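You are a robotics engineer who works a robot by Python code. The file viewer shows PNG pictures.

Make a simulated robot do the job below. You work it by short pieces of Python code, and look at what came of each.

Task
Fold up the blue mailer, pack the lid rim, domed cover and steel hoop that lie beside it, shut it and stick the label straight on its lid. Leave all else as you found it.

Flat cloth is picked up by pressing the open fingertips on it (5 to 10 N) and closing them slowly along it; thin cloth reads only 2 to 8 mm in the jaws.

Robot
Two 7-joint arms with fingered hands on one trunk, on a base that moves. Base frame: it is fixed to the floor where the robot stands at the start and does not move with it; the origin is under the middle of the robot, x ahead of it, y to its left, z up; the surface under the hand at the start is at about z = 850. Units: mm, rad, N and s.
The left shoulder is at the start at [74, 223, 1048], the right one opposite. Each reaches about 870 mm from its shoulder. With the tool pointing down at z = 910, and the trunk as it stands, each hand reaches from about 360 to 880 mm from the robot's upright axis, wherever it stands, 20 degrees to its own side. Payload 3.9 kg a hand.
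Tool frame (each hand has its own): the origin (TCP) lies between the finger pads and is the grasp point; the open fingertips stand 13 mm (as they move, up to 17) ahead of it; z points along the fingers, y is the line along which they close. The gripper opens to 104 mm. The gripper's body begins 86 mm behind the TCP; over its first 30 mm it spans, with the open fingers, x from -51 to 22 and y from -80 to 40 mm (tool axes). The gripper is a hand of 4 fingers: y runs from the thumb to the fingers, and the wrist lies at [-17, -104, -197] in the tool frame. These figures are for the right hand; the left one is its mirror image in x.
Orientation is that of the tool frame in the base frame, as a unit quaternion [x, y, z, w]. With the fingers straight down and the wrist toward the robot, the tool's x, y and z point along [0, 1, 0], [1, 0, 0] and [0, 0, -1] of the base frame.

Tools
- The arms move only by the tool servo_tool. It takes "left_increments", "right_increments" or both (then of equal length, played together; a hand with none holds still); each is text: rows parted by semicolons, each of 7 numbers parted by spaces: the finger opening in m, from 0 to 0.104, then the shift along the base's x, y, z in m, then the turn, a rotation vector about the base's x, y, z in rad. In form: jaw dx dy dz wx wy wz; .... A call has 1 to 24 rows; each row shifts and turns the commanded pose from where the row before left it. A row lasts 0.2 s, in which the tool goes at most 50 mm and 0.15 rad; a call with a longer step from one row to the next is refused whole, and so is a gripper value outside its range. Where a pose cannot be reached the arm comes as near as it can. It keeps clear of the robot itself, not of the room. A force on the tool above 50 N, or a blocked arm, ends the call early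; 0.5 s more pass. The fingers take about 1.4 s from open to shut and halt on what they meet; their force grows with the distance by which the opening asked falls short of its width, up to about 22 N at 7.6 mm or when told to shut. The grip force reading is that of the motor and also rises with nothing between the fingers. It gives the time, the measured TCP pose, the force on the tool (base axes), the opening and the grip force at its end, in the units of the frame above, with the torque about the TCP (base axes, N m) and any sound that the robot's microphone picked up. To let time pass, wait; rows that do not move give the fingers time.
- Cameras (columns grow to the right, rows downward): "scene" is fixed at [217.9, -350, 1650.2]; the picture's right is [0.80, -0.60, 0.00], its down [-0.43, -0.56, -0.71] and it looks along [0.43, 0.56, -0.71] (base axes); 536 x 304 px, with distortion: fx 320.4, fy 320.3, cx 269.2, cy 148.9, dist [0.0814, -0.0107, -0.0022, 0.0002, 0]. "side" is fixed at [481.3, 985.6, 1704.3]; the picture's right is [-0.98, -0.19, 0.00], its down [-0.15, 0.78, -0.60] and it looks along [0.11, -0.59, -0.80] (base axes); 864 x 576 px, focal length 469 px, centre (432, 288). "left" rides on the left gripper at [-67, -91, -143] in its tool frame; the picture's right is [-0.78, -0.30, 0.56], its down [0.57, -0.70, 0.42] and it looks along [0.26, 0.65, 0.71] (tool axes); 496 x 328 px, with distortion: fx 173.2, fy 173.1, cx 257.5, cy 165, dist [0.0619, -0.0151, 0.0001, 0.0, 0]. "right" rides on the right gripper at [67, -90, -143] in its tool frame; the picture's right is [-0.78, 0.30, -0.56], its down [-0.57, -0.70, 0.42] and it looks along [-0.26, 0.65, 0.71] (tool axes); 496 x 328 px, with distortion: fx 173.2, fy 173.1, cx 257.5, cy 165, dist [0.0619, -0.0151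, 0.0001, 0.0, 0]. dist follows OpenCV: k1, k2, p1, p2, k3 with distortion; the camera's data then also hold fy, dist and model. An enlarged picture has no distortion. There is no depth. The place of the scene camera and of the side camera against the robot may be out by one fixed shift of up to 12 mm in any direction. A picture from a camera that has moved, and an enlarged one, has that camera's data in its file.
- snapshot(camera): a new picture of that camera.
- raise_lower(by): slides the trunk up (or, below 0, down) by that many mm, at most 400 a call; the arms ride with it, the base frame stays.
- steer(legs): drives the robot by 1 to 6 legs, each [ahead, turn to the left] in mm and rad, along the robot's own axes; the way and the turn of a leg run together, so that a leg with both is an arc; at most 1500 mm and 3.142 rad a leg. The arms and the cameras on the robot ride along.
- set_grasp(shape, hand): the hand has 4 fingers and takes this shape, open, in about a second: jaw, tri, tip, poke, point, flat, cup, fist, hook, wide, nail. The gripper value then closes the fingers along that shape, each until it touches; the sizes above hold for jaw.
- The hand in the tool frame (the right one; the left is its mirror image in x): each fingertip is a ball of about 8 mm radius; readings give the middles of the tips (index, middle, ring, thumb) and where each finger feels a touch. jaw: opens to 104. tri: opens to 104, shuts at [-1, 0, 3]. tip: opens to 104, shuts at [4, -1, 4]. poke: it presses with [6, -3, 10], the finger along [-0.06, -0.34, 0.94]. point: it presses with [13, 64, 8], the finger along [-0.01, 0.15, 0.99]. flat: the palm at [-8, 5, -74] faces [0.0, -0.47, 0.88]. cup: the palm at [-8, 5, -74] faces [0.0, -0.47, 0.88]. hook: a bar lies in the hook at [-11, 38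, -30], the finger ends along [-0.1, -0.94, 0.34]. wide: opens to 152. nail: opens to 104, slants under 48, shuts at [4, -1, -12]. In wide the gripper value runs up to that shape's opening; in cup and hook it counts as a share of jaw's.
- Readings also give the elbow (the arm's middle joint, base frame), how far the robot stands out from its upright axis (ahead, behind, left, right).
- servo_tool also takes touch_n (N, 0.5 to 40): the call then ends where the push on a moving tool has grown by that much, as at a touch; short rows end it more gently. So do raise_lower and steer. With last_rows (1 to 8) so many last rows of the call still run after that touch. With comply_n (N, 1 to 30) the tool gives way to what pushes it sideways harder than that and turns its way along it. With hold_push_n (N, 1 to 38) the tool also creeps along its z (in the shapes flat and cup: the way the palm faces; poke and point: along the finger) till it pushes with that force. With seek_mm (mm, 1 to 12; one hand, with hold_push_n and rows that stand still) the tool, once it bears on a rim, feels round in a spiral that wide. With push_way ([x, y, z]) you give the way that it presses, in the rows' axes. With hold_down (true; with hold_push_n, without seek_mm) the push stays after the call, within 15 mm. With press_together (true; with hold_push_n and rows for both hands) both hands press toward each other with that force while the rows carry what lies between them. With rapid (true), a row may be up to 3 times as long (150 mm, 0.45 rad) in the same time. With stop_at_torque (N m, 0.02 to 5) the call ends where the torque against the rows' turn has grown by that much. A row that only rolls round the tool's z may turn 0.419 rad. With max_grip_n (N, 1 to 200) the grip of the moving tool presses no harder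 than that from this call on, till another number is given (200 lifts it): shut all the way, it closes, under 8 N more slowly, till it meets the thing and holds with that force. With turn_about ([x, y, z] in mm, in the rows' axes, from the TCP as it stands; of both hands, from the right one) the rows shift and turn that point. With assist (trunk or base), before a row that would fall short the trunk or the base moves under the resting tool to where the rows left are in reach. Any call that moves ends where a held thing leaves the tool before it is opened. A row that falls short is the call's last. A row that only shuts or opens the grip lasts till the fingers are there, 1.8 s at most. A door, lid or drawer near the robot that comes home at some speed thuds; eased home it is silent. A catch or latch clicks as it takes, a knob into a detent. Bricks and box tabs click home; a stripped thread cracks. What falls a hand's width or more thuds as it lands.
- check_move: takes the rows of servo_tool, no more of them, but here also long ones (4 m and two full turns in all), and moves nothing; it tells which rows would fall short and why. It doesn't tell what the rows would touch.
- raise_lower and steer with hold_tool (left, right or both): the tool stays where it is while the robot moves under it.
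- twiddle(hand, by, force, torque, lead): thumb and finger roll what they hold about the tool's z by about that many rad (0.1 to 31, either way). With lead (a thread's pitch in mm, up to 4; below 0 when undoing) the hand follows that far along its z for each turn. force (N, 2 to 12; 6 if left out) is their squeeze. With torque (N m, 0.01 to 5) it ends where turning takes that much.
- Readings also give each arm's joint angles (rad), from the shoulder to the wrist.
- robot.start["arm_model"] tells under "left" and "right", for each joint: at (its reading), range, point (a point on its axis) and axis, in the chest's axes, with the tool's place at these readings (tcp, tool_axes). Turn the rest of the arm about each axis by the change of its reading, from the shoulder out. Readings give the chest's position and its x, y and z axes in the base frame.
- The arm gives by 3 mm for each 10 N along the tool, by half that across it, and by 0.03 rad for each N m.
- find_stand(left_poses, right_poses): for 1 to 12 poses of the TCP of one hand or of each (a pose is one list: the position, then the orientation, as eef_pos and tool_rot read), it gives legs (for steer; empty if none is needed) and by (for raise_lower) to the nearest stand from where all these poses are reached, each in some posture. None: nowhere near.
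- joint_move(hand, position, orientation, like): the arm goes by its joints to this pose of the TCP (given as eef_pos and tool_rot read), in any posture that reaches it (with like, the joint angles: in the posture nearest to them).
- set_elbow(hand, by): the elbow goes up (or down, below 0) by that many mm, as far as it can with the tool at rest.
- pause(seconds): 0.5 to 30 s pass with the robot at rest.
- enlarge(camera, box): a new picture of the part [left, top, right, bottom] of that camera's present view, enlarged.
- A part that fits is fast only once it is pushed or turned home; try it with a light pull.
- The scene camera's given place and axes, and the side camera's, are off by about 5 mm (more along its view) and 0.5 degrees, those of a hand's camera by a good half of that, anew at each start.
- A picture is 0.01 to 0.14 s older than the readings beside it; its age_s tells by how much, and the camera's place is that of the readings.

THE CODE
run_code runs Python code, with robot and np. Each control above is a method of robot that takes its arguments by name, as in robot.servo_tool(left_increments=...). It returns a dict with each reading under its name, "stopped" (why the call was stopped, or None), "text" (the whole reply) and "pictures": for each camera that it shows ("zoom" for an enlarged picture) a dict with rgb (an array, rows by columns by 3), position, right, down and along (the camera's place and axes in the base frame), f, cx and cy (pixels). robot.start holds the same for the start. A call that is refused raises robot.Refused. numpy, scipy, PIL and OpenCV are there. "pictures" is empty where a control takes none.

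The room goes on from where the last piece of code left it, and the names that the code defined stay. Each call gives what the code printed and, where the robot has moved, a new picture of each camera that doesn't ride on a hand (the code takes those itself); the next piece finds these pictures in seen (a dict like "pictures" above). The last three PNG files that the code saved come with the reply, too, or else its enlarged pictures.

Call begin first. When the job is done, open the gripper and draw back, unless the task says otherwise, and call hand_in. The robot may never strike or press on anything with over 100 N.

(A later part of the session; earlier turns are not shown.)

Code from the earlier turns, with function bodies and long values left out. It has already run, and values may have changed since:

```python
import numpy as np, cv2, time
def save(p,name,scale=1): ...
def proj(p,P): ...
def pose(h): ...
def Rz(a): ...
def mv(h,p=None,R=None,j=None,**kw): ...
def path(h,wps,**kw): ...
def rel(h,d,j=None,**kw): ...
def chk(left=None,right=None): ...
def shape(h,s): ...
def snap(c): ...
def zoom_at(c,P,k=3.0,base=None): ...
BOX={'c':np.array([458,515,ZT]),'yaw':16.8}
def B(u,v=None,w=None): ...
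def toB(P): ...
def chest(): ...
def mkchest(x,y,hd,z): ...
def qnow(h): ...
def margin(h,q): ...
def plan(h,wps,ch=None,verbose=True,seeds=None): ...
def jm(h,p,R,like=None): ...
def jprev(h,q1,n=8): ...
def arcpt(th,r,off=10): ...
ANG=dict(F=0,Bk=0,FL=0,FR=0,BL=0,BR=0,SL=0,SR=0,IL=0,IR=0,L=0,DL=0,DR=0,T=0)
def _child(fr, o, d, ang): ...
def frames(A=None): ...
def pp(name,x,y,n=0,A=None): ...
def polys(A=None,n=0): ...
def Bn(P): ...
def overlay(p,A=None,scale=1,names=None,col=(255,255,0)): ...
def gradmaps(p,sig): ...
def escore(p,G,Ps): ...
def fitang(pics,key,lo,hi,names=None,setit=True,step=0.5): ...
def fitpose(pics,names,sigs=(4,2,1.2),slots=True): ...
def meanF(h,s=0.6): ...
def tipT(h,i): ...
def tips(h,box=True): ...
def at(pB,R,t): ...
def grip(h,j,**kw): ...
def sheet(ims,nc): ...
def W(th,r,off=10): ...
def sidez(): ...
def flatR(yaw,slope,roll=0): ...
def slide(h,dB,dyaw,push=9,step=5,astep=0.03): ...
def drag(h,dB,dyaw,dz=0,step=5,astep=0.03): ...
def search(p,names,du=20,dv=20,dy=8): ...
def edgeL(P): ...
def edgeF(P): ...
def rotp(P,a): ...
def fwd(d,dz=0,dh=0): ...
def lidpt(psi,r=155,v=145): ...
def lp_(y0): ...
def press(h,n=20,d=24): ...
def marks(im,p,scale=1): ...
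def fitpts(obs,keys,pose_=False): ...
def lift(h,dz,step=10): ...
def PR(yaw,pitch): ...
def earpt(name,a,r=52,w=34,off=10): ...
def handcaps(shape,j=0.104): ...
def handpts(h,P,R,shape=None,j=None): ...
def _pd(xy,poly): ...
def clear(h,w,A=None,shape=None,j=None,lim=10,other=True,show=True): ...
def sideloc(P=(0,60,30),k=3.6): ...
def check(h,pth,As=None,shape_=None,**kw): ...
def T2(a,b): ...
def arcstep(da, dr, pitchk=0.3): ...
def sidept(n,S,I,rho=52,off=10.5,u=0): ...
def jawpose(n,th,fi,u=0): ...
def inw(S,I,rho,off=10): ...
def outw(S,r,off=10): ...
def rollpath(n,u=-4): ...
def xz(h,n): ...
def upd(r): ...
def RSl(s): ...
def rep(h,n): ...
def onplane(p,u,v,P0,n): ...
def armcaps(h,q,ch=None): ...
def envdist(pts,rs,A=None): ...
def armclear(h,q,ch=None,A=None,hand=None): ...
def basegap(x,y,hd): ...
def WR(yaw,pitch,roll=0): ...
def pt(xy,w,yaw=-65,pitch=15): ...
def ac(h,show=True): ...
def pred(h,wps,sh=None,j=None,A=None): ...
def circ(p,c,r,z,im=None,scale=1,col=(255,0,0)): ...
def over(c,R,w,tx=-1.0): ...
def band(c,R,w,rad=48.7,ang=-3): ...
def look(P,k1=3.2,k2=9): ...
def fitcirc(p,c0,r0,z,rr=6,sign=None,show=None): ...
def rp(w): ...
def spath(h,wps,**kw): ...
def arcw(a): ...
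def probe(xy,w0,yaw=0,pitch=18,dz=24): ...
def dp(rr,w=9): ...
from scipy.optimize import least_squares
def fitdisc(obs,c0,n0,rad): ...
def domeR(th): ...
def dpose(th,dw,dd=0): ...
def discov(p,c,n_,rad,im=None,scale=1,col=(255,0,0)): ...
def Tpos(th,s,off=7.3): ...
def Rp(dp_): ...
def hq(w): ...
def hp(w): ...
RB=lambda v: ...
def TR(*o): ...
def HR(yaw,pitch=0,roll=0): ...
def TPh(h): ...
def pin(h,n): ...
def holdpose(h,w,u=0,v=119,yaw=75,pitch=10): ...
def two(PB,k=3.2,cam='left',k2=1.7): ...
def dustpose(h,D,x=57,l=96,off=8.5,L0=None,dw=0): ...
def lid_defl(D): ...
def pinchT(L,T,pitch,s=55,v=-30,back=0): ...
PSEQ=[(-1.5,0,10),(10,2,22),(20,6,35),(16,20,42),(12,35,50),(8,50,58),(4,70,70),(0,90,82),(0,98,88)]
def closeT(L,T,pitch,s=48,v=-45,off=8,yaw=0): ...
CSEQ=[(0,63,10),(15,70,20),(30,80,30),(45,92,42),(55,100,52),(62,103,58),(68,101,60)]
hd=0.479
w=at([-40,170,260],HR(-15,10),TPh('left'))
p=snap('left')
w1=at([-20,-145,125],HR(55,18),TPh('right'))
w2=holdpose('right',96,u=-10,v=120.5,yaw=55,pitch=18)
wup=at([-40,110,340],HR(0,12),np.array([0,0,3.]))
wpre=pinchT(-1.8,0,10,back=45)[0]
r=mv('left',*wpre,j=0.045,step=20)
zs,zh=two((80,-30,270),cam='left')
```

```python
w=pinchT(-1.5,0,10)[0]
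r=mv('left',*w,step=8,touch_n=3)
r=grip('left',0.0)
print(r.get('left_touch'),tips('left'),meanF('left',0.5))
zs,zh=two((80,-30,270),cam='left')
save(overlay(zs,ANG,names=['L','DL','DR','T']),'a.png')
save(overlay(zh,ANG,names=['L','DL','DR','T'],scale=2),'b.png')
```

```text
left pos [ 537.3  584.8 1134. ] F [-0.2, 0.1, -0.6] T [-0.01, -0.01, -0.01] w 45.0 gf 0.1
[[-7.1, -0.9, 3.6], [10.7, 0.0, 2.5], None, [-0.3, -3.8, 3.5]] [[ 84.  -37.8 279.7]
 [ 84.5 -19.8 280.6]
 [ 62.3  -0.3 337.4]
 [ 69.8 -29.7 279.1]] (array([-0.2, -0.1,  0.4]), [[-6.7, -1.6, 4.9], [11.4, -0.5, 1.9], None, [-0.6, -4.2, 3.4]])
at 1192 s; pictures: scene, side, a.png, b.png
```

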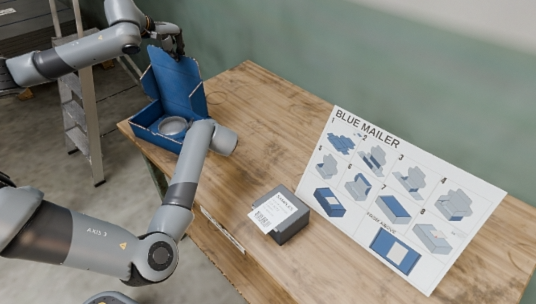

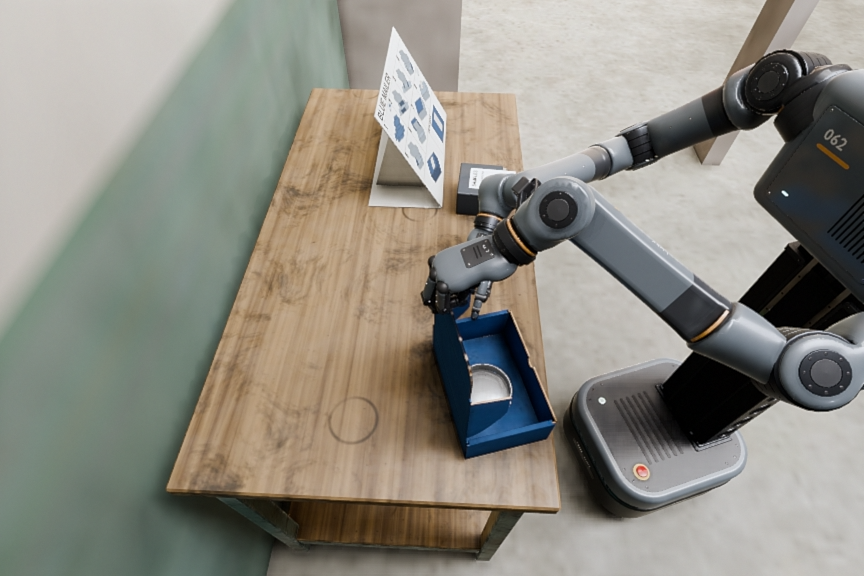

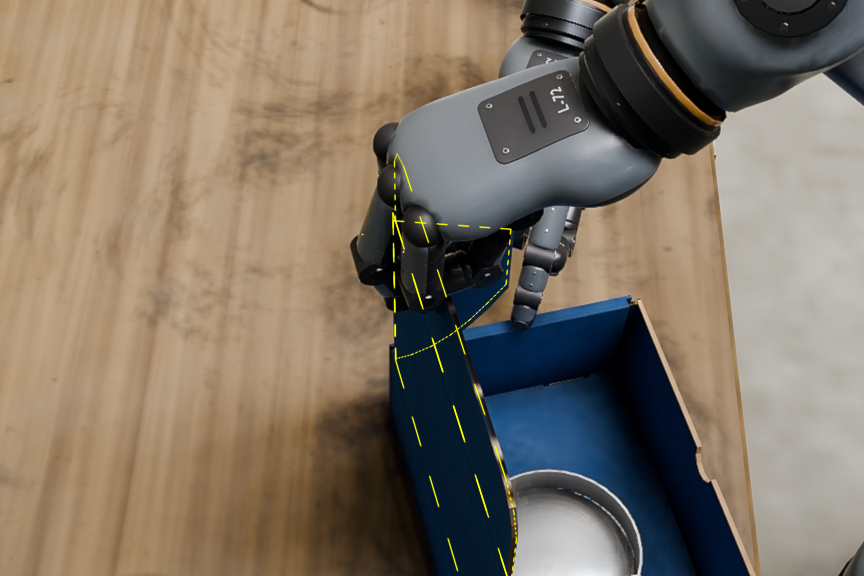

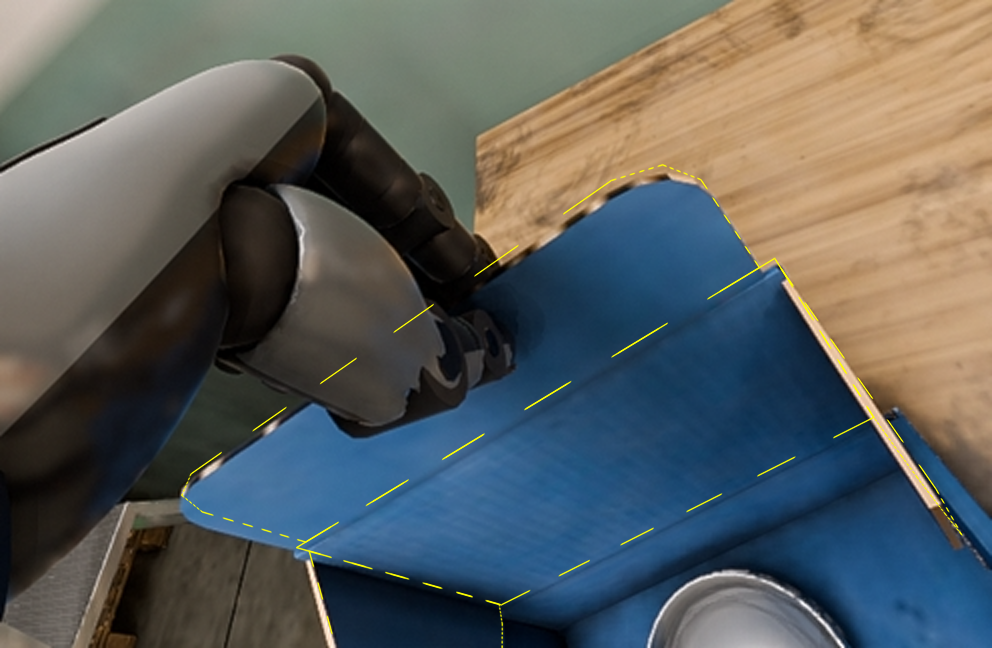

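```python
def pinchT(L,T,pitch,s=53,v=-30,back=0):
    A={'L':L,'T':T}
    p=pp('T',s+back,v,0,A)
    return at(p,HR(0,pitch),np.array([0,-2,3.5])),A
print(toB(pinchT(-0.5,0,10)[0][0]),toB(pose('left')[0]))
for a in [(5,1,16),(10,2,22),(15,4,28),(19,7,35),(17,14,39),(15,22,43),(12,35,50)]:
    w,A=pinchT(*a)
    r=spath('left',[w],step=5,astep=0.05)
    if r.get('stopped'): break
print(meanF('left',0.5))
AA=dict(ANG); AA.update(A)
zs,zh=two((30,-10,220),cam='left')
save(overlay(zs,AA,names=['L','DL','DR','T']),'a.png')
save(overlay(zh,AA,names=['L','DL','DR','T'],scale=2),'b.png')
```

```text
[ 77.2 -30.  283.6] [ 78.8 -30.7 283.2]
  left pos [ 516.6  577.4 1130.7] F [1.5, -1.8, -0.7] T [-0.01, 0.02, 0.0] w 0.1 gf 21.5
  left pos [ 500.6  568.1 1130.6] F [2.1, 0.2, -0.4] T [-0.01, 0.01, -0.02] w 0.1 gf 22.3
  left pos [ 481.3  560.8 1126.6] F [1.4, 1.1, 0.5] T [-0.02, 0.02, 0.01] w 0.1 gf 22.6
  left pos [ 467.1  552.8 1122. ] F [-0.8, 1.6, -0.4] T [-0.04, 0.02, 0.03] w 0.1 gf 22.4
  left pos [ 466.8  554.  1120.4] F [-0.6, 2.4, 1.3] T [-0.06, 0.08, 0.04] w 0.1 gf 22.3
  left pos [ 466.   555.3 1120.1] F [-2.8, 3.1, 5.3] T [-0.08, 0.12, 0.03] w 0.1 gf 22.2
  left pos [ 465.9  551.3 1117.5] F [-6.4, 3.1, 9.8] T [-0.04, 0.05, 0.01] w 0.1 gf 21.9
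(array([-3.5,  5.5, 10.5]), [[-7.3, -0.1, 3.4], [11.4, 0.1, 2.1], None, [0.2, -3.6, 2.8]])
at 1202 s; pictures: scene, side, a.png, b.png
```

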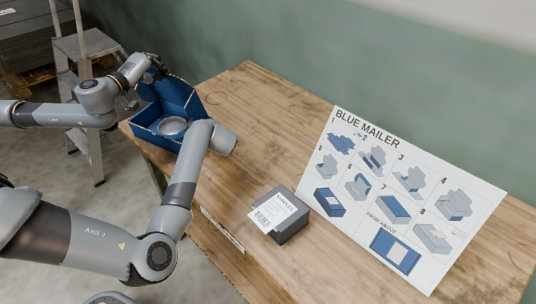

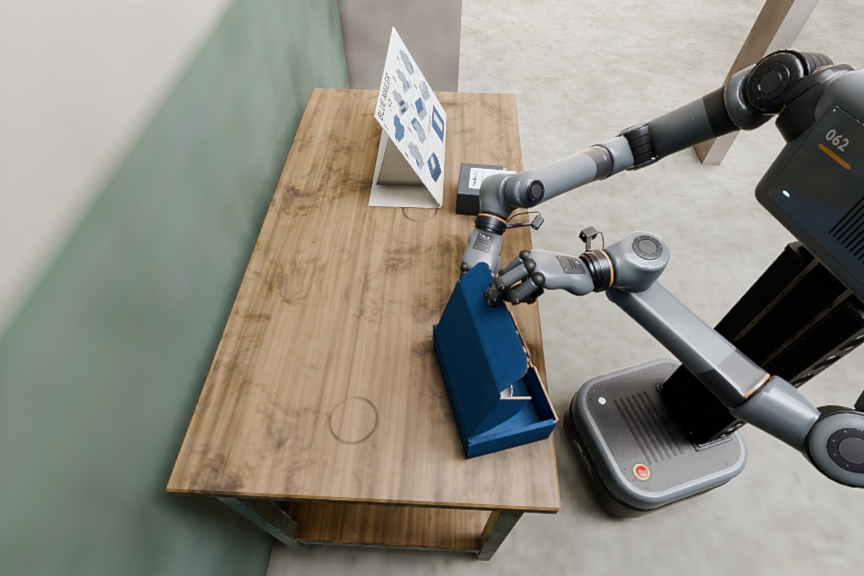

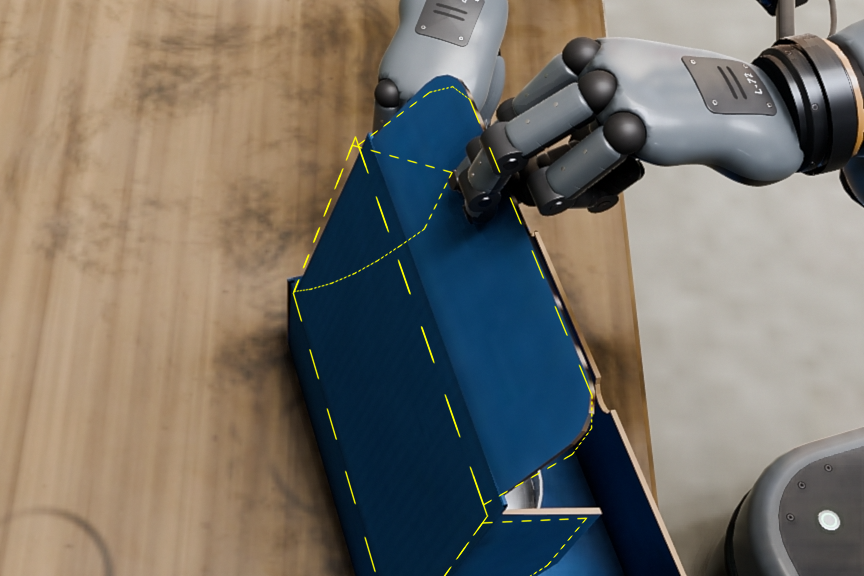

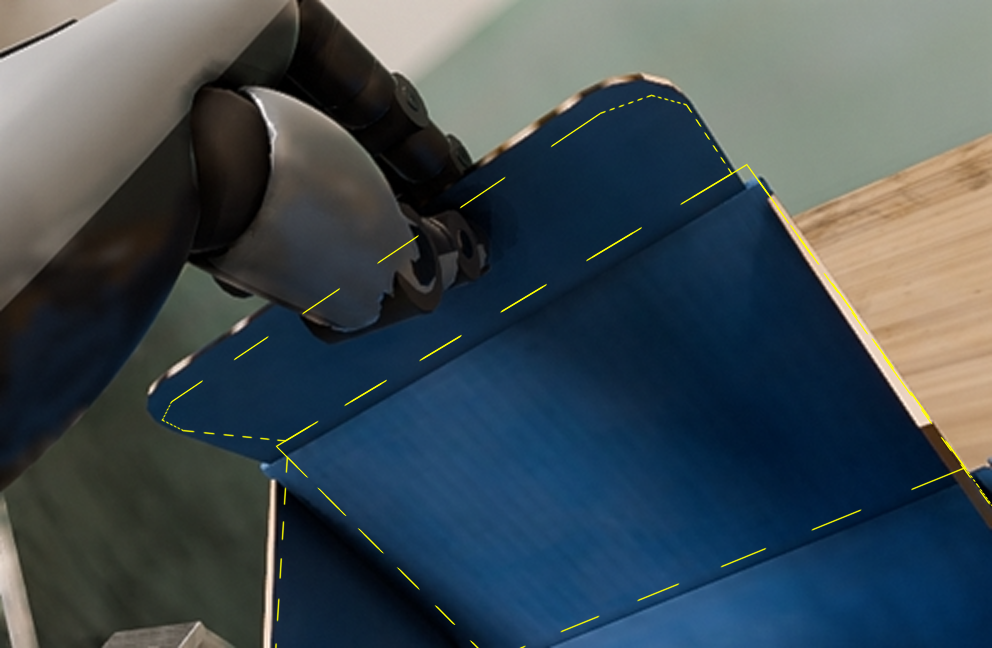

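```python
def FB(h):
    f=np.array(meanF(h,0.5)[0]); return Rz(-BOX['yaw']).apply(f).round(1)
vv=-27
w,A=pinchT(12,35,50,v=vv); r=spath('left',[w],step=2); print(FB('left'),FB('right'))
for a in [(8,50,57),(6,60,63),(4,70,69)]:
    w,A=pinchT(*a,v=vv)
    r=spath('left',[w],step=4,astep=0.04)
    f=FB('left'); print(a,f)
    if r.get('stopped'): break
    vv+=np.clip(f[1]*0.3,-2,2)
AA=dict(ANG); AA.update(A)
zs,zh=two((30,10,180),cam='left',k=2.6)
save(overlay(zs,AA,names=['L','DL','DR','T','SL','F']),'a.png')
save(overlay(zh,AA,names=['L','DL','DR','T'],scale=2),'b.png')
```

```text
left pos [ 468.1  554.9 1115.7] F [-5.0, -0.7, 13.4] T [-0.02, -0.04, 0.02] w 0.1 gf 21.8
[-3.7  3.2 13.4] [ 2.7 -1.6 19.6]
  left pos [ 470.9  557.2 1105.3] F [-2.8, -1.3, 9.4] T [0.0, -0.12, 0.01] w 0.1 gf 21.4
(8, 50, 57) [-2.4  1.3  9.1]
  left pos [ 474.4  559.  1098.7] F [-1.9, -3.1, 8.4] T [0.01, -0.1, -0.01] w 0.1 gf 22.0
(6, 60, 63) [-2.4 -1.   7.4]
  left pos [ 473.7  557.3 1093.9] F [0.4, -4.1, 5.8] T [-0.04, -0.06, -0.01] w 0.1 gf 21.6
(4, 70, 69) [-3.5 -4.   5.8]
at 1208 s; pictures: scene, side, a.png, b.png
```

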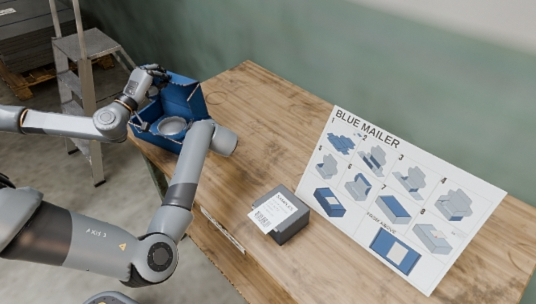

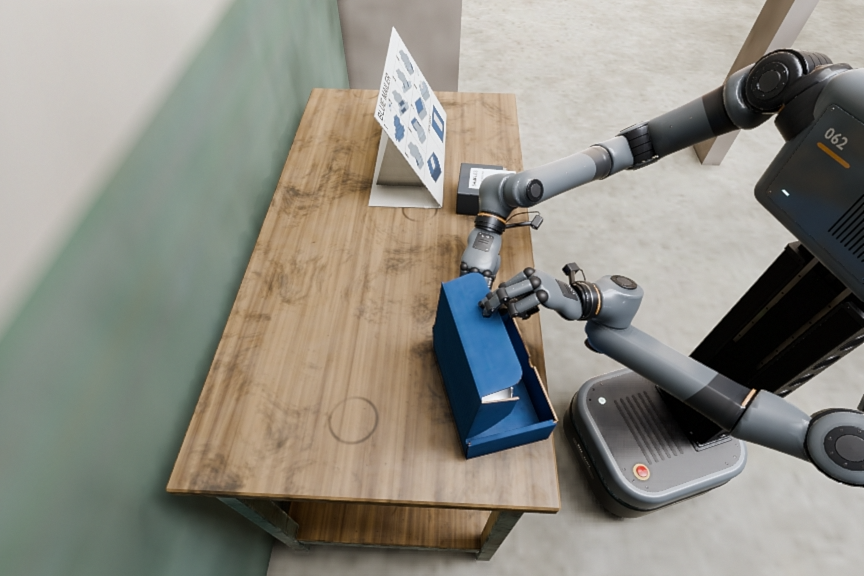

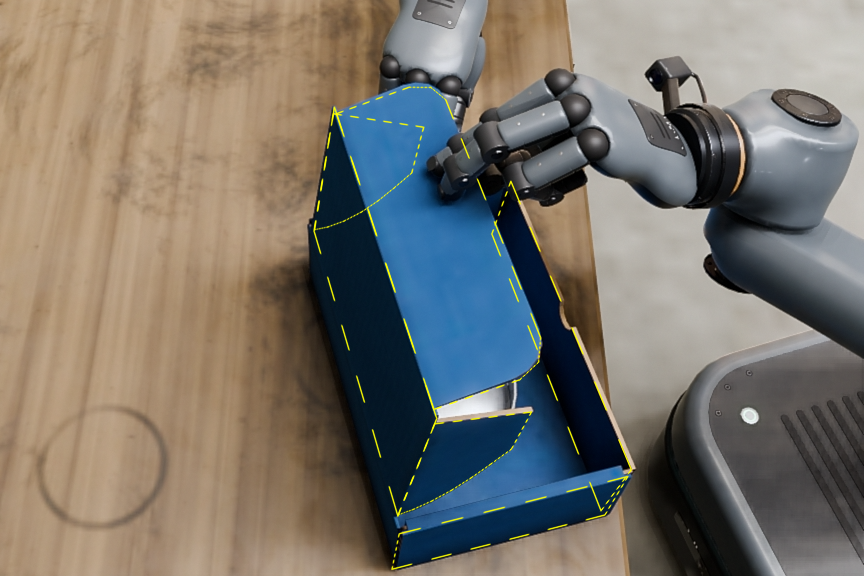

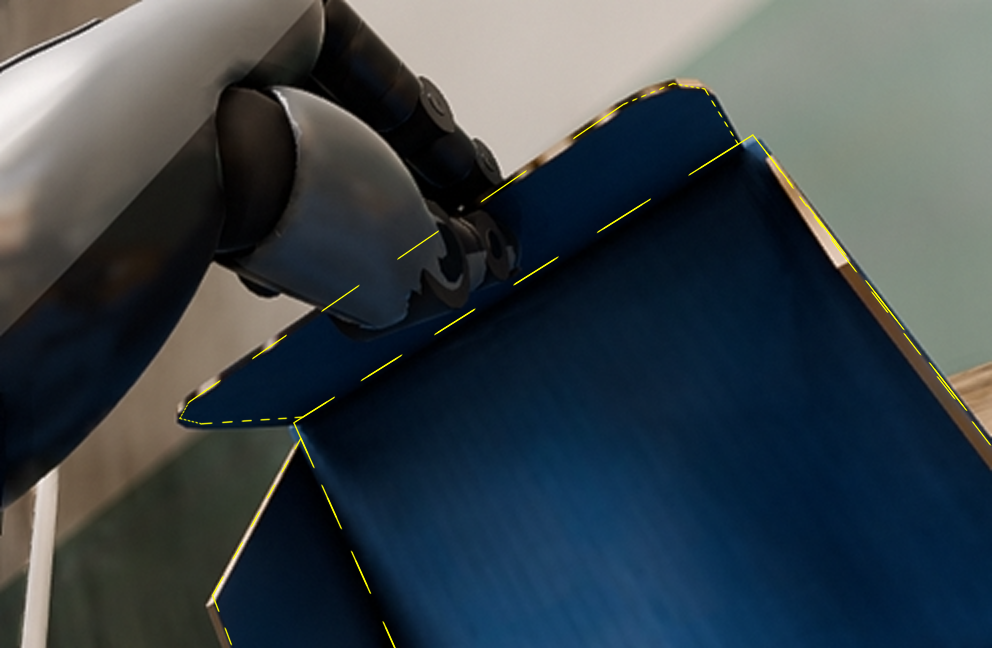

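```python
for a in [(2,80,75),(1,88,81),(0,95,86)]:
    w,A=pinchT(*a,v=vv)
    r=spath('left',[w],step=4,astep=0.04)
    f=FB('left'); print(a,f)
    if r.get('stopped'): break
    vv+=np.clip(f[1]*0.3,-2,2)
AA=dict(ANG); AA.update(A)
zs,zh=two((30,10,180),cam='left',k=2.6)
save(overlay(zs,AA,names=['L','DL','DR','T','SL','F']),'a.png')
save(overlay(zh,AA,names=['L','DL','DR','T'],scale=2),'b.png')
```

```text
left pos [ 477.8  560.1 1086.1] F [1.9, -7.6, 6.0] T [0.01, -0.11, -0.01] w 0.1 gf 21.5
(2, 80, 75) [-4.8 -6.   5.9]
  left pos [ 478.4  560.1 1081.7] F [0.6, -6.6, 4.0] T [-0.01, -0.08, 0.0] w 0.1 gf 21.8
(1, 88, 81) [-3.3 -4.5  5.8]
  left pos [ 483.3  562.6 1073.1] F [-0.8, -2.2, 5.3] T [0.0, -0.14, 0.02] w 0.1 gf 22.0
(0, 95, 86) [-1.7 -0.1  5.2]
at 1213 s; pictures: scene, side, a.png, b.png
```

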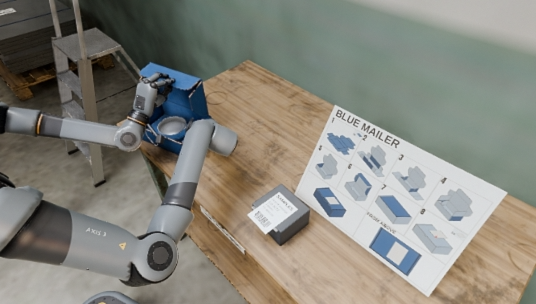

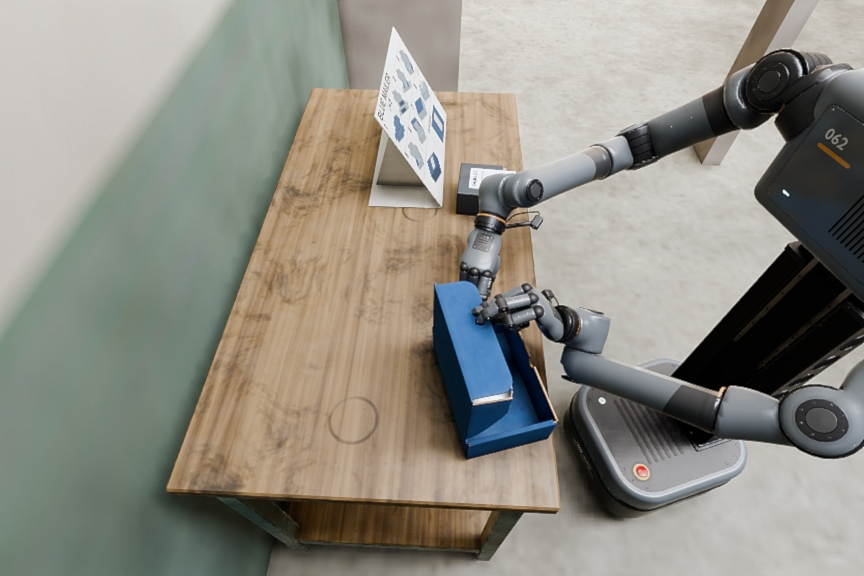

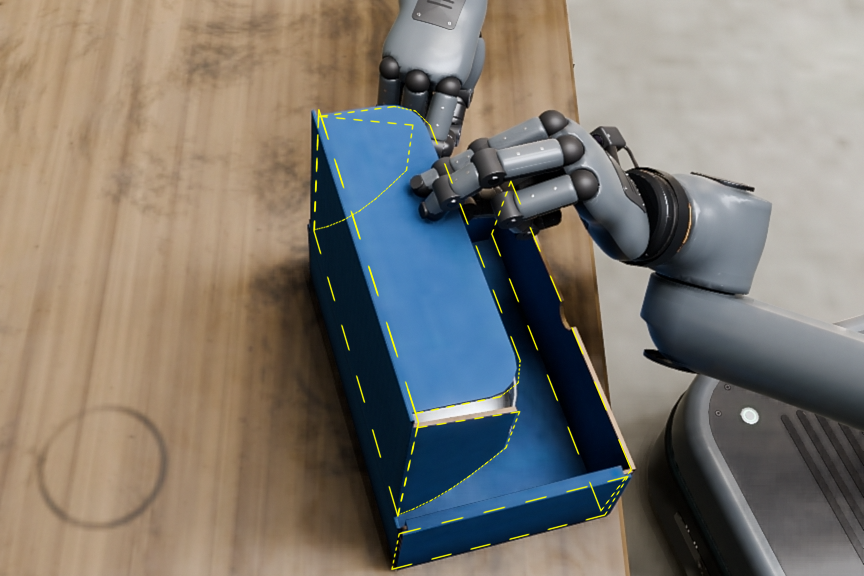

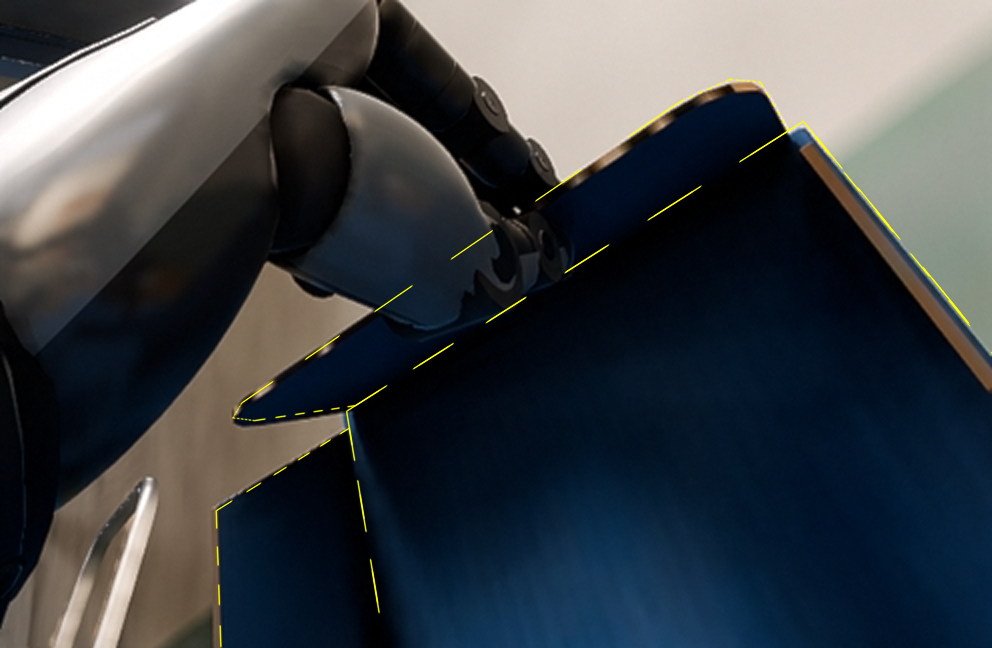

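```python
for a in [(0,80,76),(0,68,66),(-1,62,62)]:
    w,A=pinchT(*a,v=vv)
    r=spath('left',[w],step=4,astep=0.05)
    f=FB('left'); print(a,f)
    if r.get('stopped'): break
    vv+=np.clip(f[1]*0.3,-2,2)
r=grip('left',0.04)
w,A=pinchT(-1,62,62,v=vv,back=55)
r=mv('left',*w,step=8)
AA=dict(ANG); AA.update(A)
zs,zh=two((30,10,180),cam='left',k=2.6)
save(overlay(zs,AA,names=['L','DL','DR','T','SL','F']),'a.png')
save(overlay(zh,AA,names=['L','DL','DR','T'],scale=2),'b.png')
```

```text
left pos [ 484.   562.8 1087.2] F [-0.7, -0.7, 2.3] T [0.01, -0.06, -0.01] w 0.1 gf 22.2
(0, 80, 76) [-0.5  0.2  2.1]
  left pos [ 487.   561.8 1098.3] F [-2.6, 2.2, 2.2] T [-0.02, -0.06, 0.03] w 0.1 gf 21.5
(0, 68, 66) [0.8 2.9 2. ]
  left pos [ 491.3  564.  1107.3] F [-0.2, 1.5, -0.2] T [-0.02, -0.05, 0.04] w 0.1 gf 21.6
(-1, 62, 62) [1.3 1.7 0.1]
  left pos [ 445.4  545.4 1131.7] F [-0.1, 0.6, 0.0] T [0.01, -0.01, 0.0] w 38.8 gf 0.0
at 1223 s; pictures: scene, side, a.png, b.png
```

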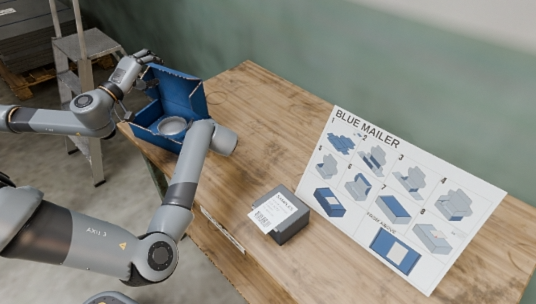

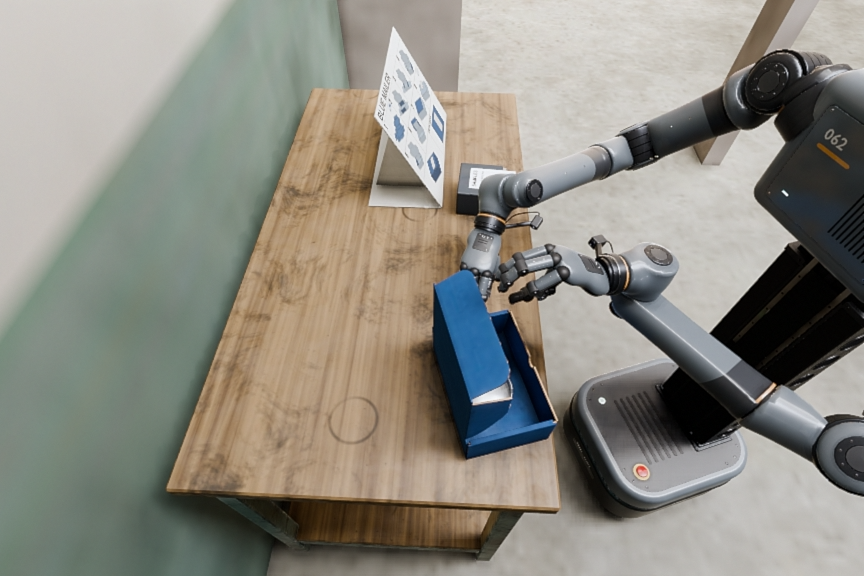

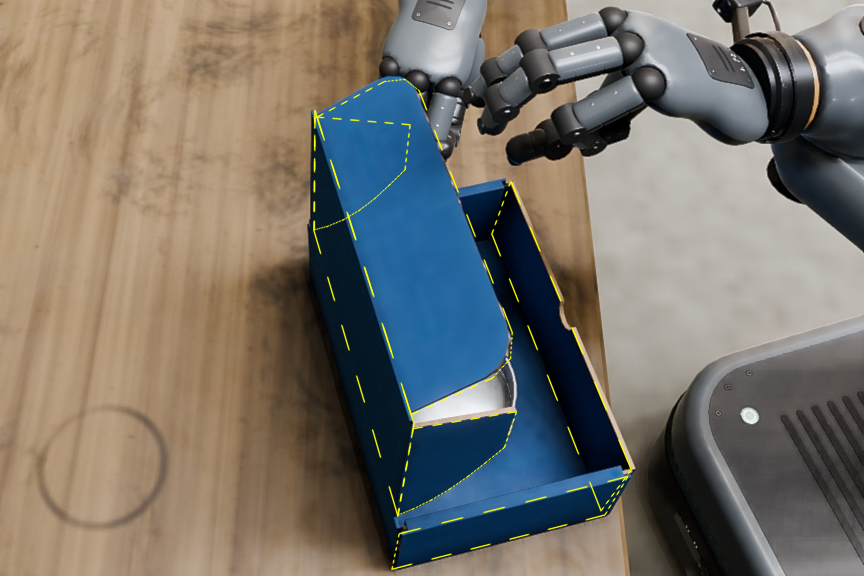

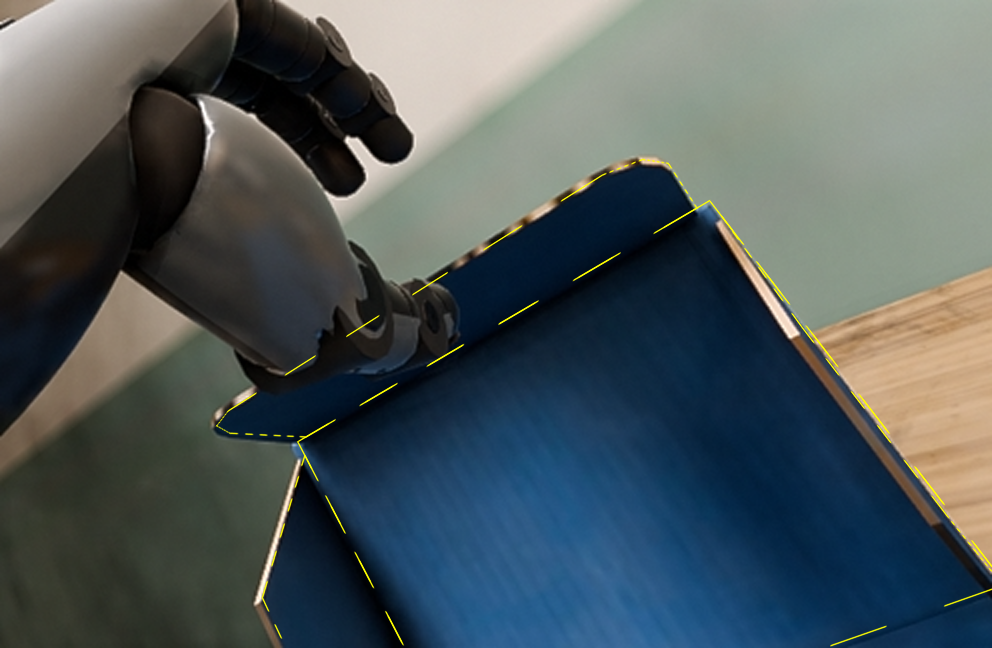

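```python
ANG['T']=62; ANG['L']=-1
w=at([-30,-20,320],HR(0,30),np.zeros(3))
r=mv('left',*w,step=12,astep=0.08)
shape('left','jaw'); r=grip('left',0.06)
print(tipT('left'))
TH=np.array(tipT('left'))[3].copy(); FM=np.array(tipT('left'))[:2].mean(0)
def thumbT(L,T,pitch,v=-38,off=7.8,s0=53,ds=0):
    A={'L':L,'T':T}
    s=s0-6.3*np.radians(L+T-pitch-56)+ds
    p=pp('T',s,v,-off,A)
    return at(p,HR(0,pitch),TH),A
TSEQ=[(-1,62,5),(10,66,6),(22,72,9),(33,80,14),(43,89,21),(50,96,27),(56,102,32),(61,103,35),(66,102,36)]
for a in TSEQ:
    w,A=thumbT(*a); AA=dict(ANG); AA.update(A)
    print(a,'thumb',toB(w[0]+w[1].apply(TH)).round(0),'fing',toB(w[0]+w[1].apply(FM)).round(0),'tip',pp('T',69,0,0,AA).round(0),end=''); clear('left',w,AA,shape='jaw',j=0.06,lim=18)
print(chk(left=[thumbT(*TSEQ[0],off=30)[0]]+[thumbT(*a)[0] for a in TSEQ]))
```

```text
left pos [ 436.4  549.  1173.6] F [0.2, 0.4, 0.3] T [-0.01, 0.0, -0.01] w 38.8 gf 0.1
Traceback (most recent call last):
  File "code197", line 5, in <module>
    print(tipT('left'))
          ~~~~^^^^^^^^
TypeError: tipT() missing 1 required positional argument: 'i'
at 1228 s; pictures: scene, side
```

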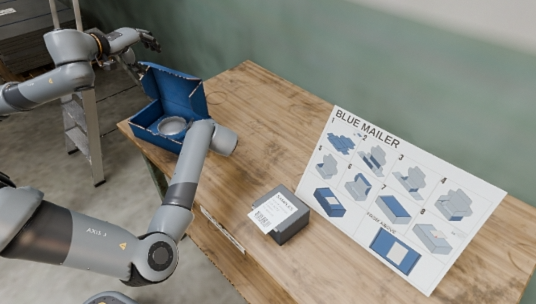

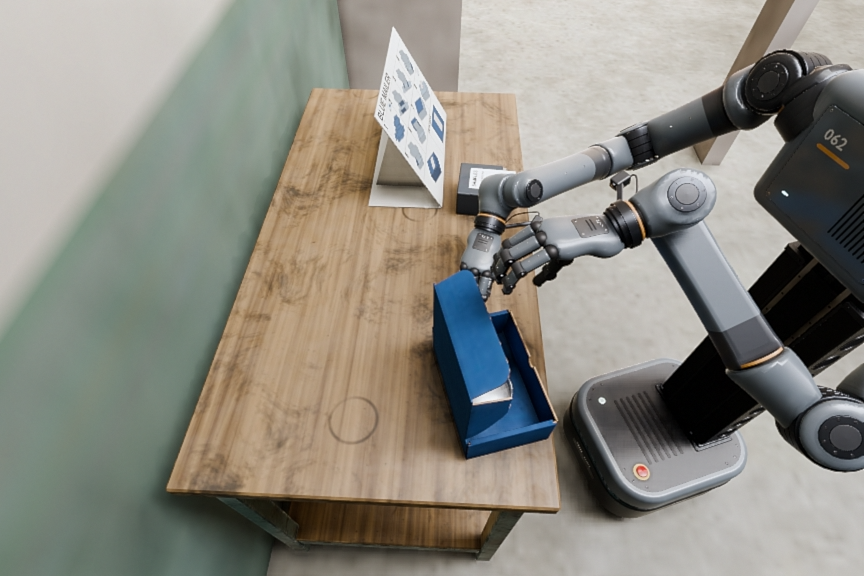

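```python
TT=np.array([tipT('left',i) for i in range(4)]); print(TT)
TH=TT[3].copy(); FM=TT[:2].mean(0)
def thumbT(L,T,pitch,v=-38,off=7.8,s0=53,ds=0):
    A={'L':L,'T':T}
    s=s0-6.3*np.radians(L+T-pitch-56)+ds
    p=pp('T',s,v,-off,A)
    return at(p,HR(0,pitch),TH),A
TSEQ=[(-1,62,5),(10,66,6),(22,72,9),(33,80,14),(43,89,21),(50,96,27),(56,102,32),(61,103,35),(66,102,36)]
for a in TSEQ:
    w,A=thumbT(*a); AA=dict(ANG); AA.update(A)
    print(a,'thumb',toB(w[0]+w[1].apply(TH)).round(0),'fing',toB(w[0]+w[1].apply(FM)).round(0),'tip',pp('T',69,0,0,AA).round(0),end=''); clear('left',w,AA,shape='jaw',j=0.06,lim=18)
print(chk(left=[thumbT(*TSEQ[0],off=45)[0]]+[thumbT(*a)[0] for a in TSEQ]))
```

```text
[[ -9.4  37.1   4.9]
 [ 10.5  38.5   3.5]
 [ 32.5  38.6   0.7]
 [  0.  -38.9   2.9]]
(-1, 62, 5) thumb [ 34. -38. 259.] fing [111. -37. 264.] tip [ 17.   0. 260.]     T/thumb_tip:-1 T/thumb:12
(10, 66, 6) thumb [  0. -38. 244.] fing [ 77. -37. 250.] tip [-19.   0. 240.]     T/thumb_tip:-1 T/thumb:15
(22, 72, 9) thumb [-32. -38. 219.] fing [ 44. -37. 230.] tip [-50.   0. 210.]     T/thumb_tip:-1 T/thumb:17
(33, 80, 14) thumb [-54. -38. 190.] fing [ 21. -37. 207.] tip [-70.   0. 174.]     T/thumb_tip:-2 L/middle_tip:16 L/index_tip:16 L/ring_tip:17 T/ring_tip:18 T/middle_tip:18 T/index_tip:18
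(43, 89, 21) thumb [-67. -38. 159.] fing [  5. -37. 186.] tip [-78.   0. 139.]     T/thumb_tip:-2 L/index_tip:13 L/middle_tip:14 L/ring_tip:15
(50, 96, 27) thumb [-72. -38. 138.] fing [ -3. -37. 171.] tip [-78.   0. 114.]     T/thumb_tip:-2 L/middle_tip:13 L/index_tip:13 L/ring_tip:15 T/thumb:17
(56, 102, 32) thumb [-73. -38. 120.] fing [ -7. -37. 160.] tip [-74.   0.  95.]     T/thumb_tip:-2 L/middle_tip:13 L/index_tip:13 L/ring_tip:15 T/thumb:16
(61, 103, 35) thumb [-75. -38. 107.] fing [-12. -37. 150.] tip [-74.   0.  82.]     T/thumb_tip:-2 L/middle_tip:12 L/index_tip:12 L/ring_tip:14 T/thumb:16
(66, 102, 36) thumb [-78. -38.  94.] fing [-15. -37. 138.] tip [-75.   0.  69.]     T/thumb_tip:-2 F/thumb_tip:8 L/middle_tip:10 L/index_tip:10 L/ring_tip:12 T/thumb:15
every row is in reach
left fingertips at the last pose, as now bent (base frame): [[458.0, 529.0, 987.0], [450.0, 548.0, 988.0], [439.0, 568.0, 990.0], [397.0, 512.0, 944.0]]
at 1228 s; pictures: scene, side
```

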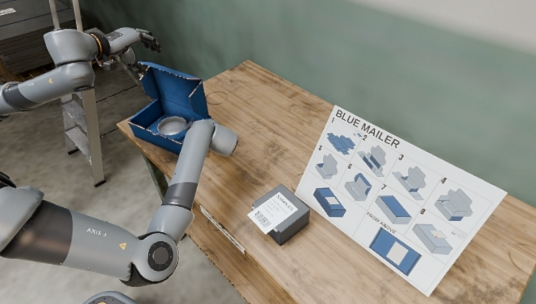

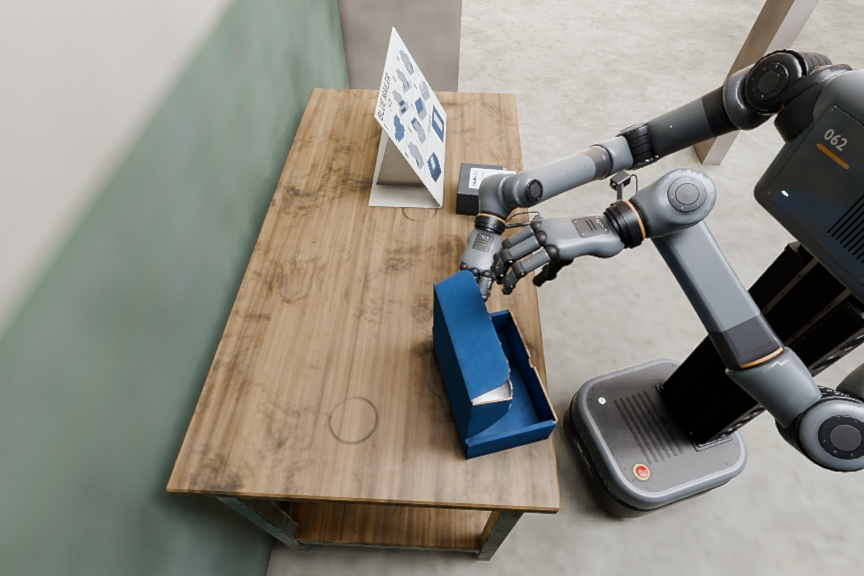

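```python
r=mv('left',*thumbT(*TSEQ[0],off=45)[0],step=14,astep=0.08)
r=mv('left',*thumbT(*TSEQ[0],off=9)[0],step=6)
for a in [(4,64,5)]+TSEQ[1:4]:
    w,A=thumbT(*a)
    r=spath('left',[w],step=6,astep=0.04); print(a,FB('left'),r.get('left_touch'))
    if r.get('stopped'): break
AA=dict(ANG); AA.update(A)
zs,zh=two((-10,10,150),cam='left',k=2.6)
save(overlay(zs,AA,names=['L','DL','T','SL','F']),'a.png')
save(overlay(zh,AA,names=['L','DL','DR','T','F'],scale=2),'b.png')
```

```text
left pos [ 551.8  582.1 1145. ] F [-0.9, -0.6, 0.5] T [-0.01, -0.03, -0.02] w 61.5 gf 0.1
  left pos [ 533.8  577.2 1117.6] F [-0.2, -0.9, 0.0] T [-0.02, 0.03, 0.0] w 61.5 gf 0.0
  left pos [ 520.7  569.2 1110.5] F [0.1, -0.6, 0.5] T [0.0, 0.01, 0.02] w 60.3 gf 0.1
(4, 64, 5) [ 0.2 -0.1  0.6] None
  left pos [ 504.4  560.9 1100.7] F [0.5, 0.3, 1.6] T [-0.05, 0.05, 0.02] w 59.0 gf 0.1
(10, 66, 6) [ 0.5 -0.5  0.6] [None, None, None, [-4.3, -42.6, 11.6]]
  left pos [ 475.   549.2 1081. ] F [-0.1, -0.1, 1.3] T [-0.03, 0.04, 0.02] w 61.7 gf 0.1
(22, 72, 9) [ 0.1 -0.   1.7] [None, None, None, [-5.3, -44.0, 12.9]]
  left pos [ 451.3  537.5 1051.7] F [-0.6, 0.6, 1.4] T [-0.02, 0.09, 0.03] w 60.0 gf 0.0
(33, 80, 14) [ 0.1 -0.1  1.9] [None, None, None, [-3.0, -43.3, 12.0]]
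at 1241 s; pictures: scene, side, a.png, b.png
```

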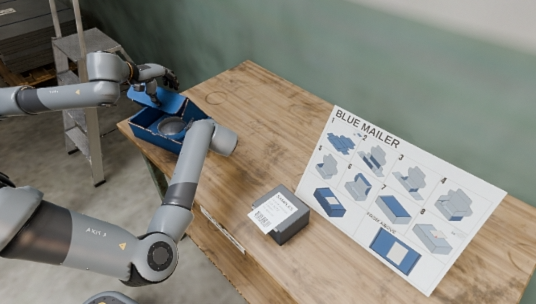

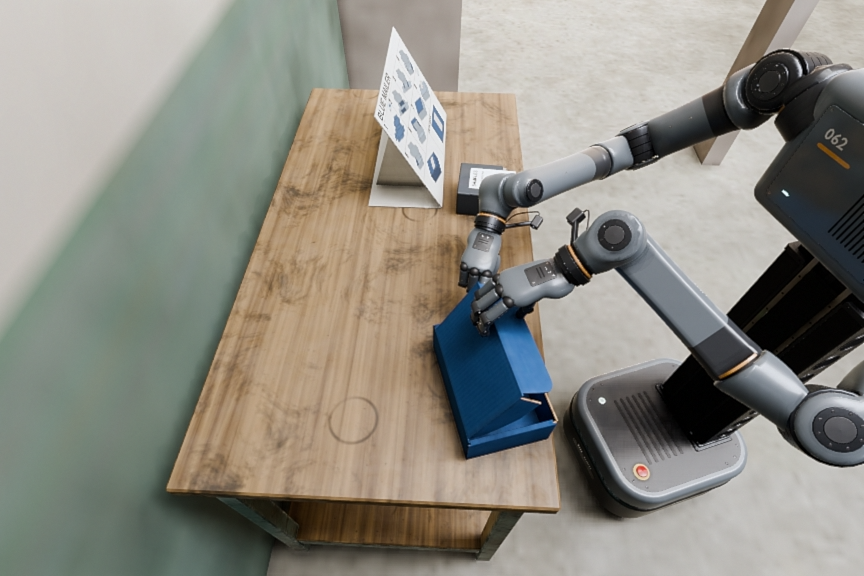

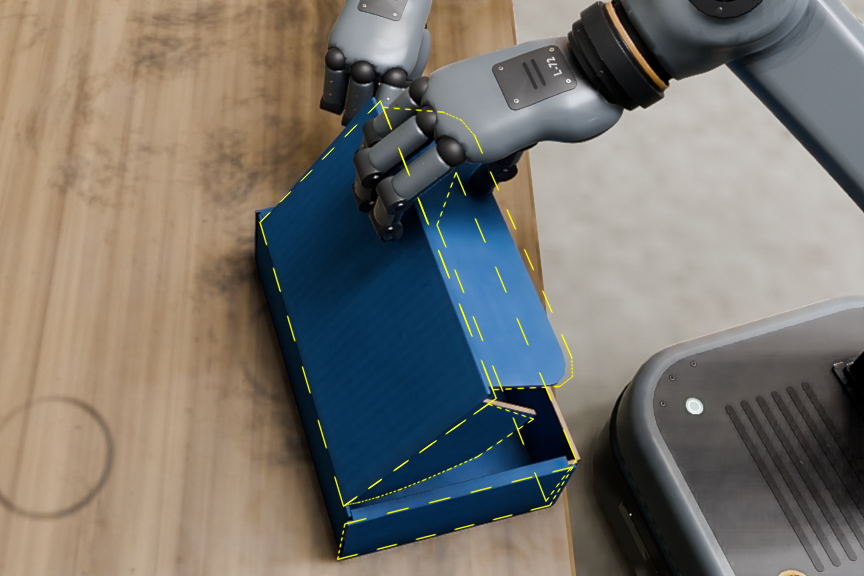

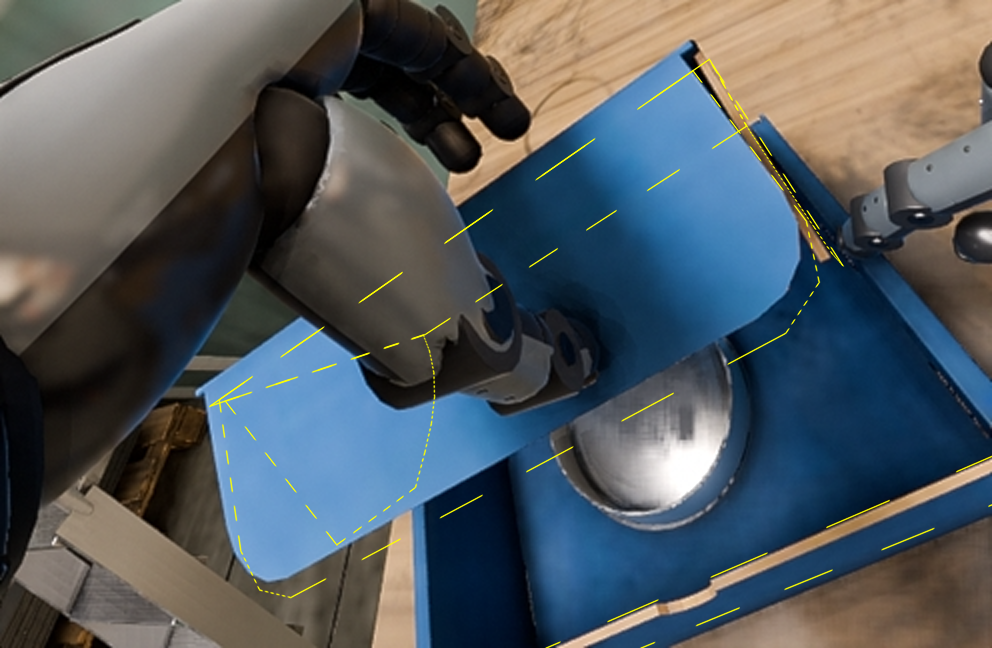

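```python
def fitLT(pts,lines,x0):
    "pts: (pic,scale,u,v,panel,x,y,n); lines: (pic,scale,u,v,panel,x,n) point lies on the edge at that x"
    def f(x):
        A={'L':x[0],'T':x[1]}; res=[]
        for p,s,u,v,nm,a,b,n in pts: res+=list((proj(p,B(pp(nm,a,b,n,A)))[0]+.5)*s-.5-[u,v])
        for p,s,u,v,nm,a,n in lines:
            q0=(proj(p,B(pp(nm,a,-60,n,A)))[0]+.5)*s-.5; q1=(proj(p,B(pp(nm,a,60,n,A)))[0]+.5)*s-.5
            d_=(q1-q0)/np.linalg.norm(q1-q0); e_=np.array([u,v])-q0; res.append(d_[0]*e_[1]-d_[1]*e_[0])
        return np.array(res)
    s=least_squares(f,x0); print('L,T',s.x.round(1),'res',f(s.x).round(0)); return s.x
x=fitLT([(zh,2,693,42,'L',151,-110.5,-1.5),(zh,2,198,392,'L',151,110.5,-1.5),(zs,1,486,399,'L',151,110.5,-1.5)],
        [(zh,2,640,382,'T',69,-1.5),(zh,2,420,505,'T',69,-1.5),(zs,1,530,270,'T',69,-1.5)],[33,80])
A={'L':x[0],'T':x[1]}
def onT(P,A):
    o=pp('T',0,0,0,A); e=pp('T',1,0,0,A)-o; n=pp('T',0,0,1,A)-o; return round((P-o)@e,1),round(-(P-o)@n,1)
P,R=pose('left'); print(onT(tips('left')[3],A),onT(toB(P+R.apply([-3,-43.3,12])),A), tipT('left',3))
AA=dict(ANG); AA.update(A)
save(overlay(zs,AA,names=['L','DL','T','SL','F']),'a.png')
save(overlay(zh,AA,names=['L','DL','DR','T','F'],scale=2),'b.png')
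```

```text
L,T [31.  81.7] res [ 2. -2.  4. -3.  3. -2.  1. -1.  0.]
(np.float64(55.0), np.float64(7.4)) (np.float64(61.2), np.float64(-1.2)) [ -0.7 -38.6   2.5]
at 1241 s; pictures: a.png, b.png
```

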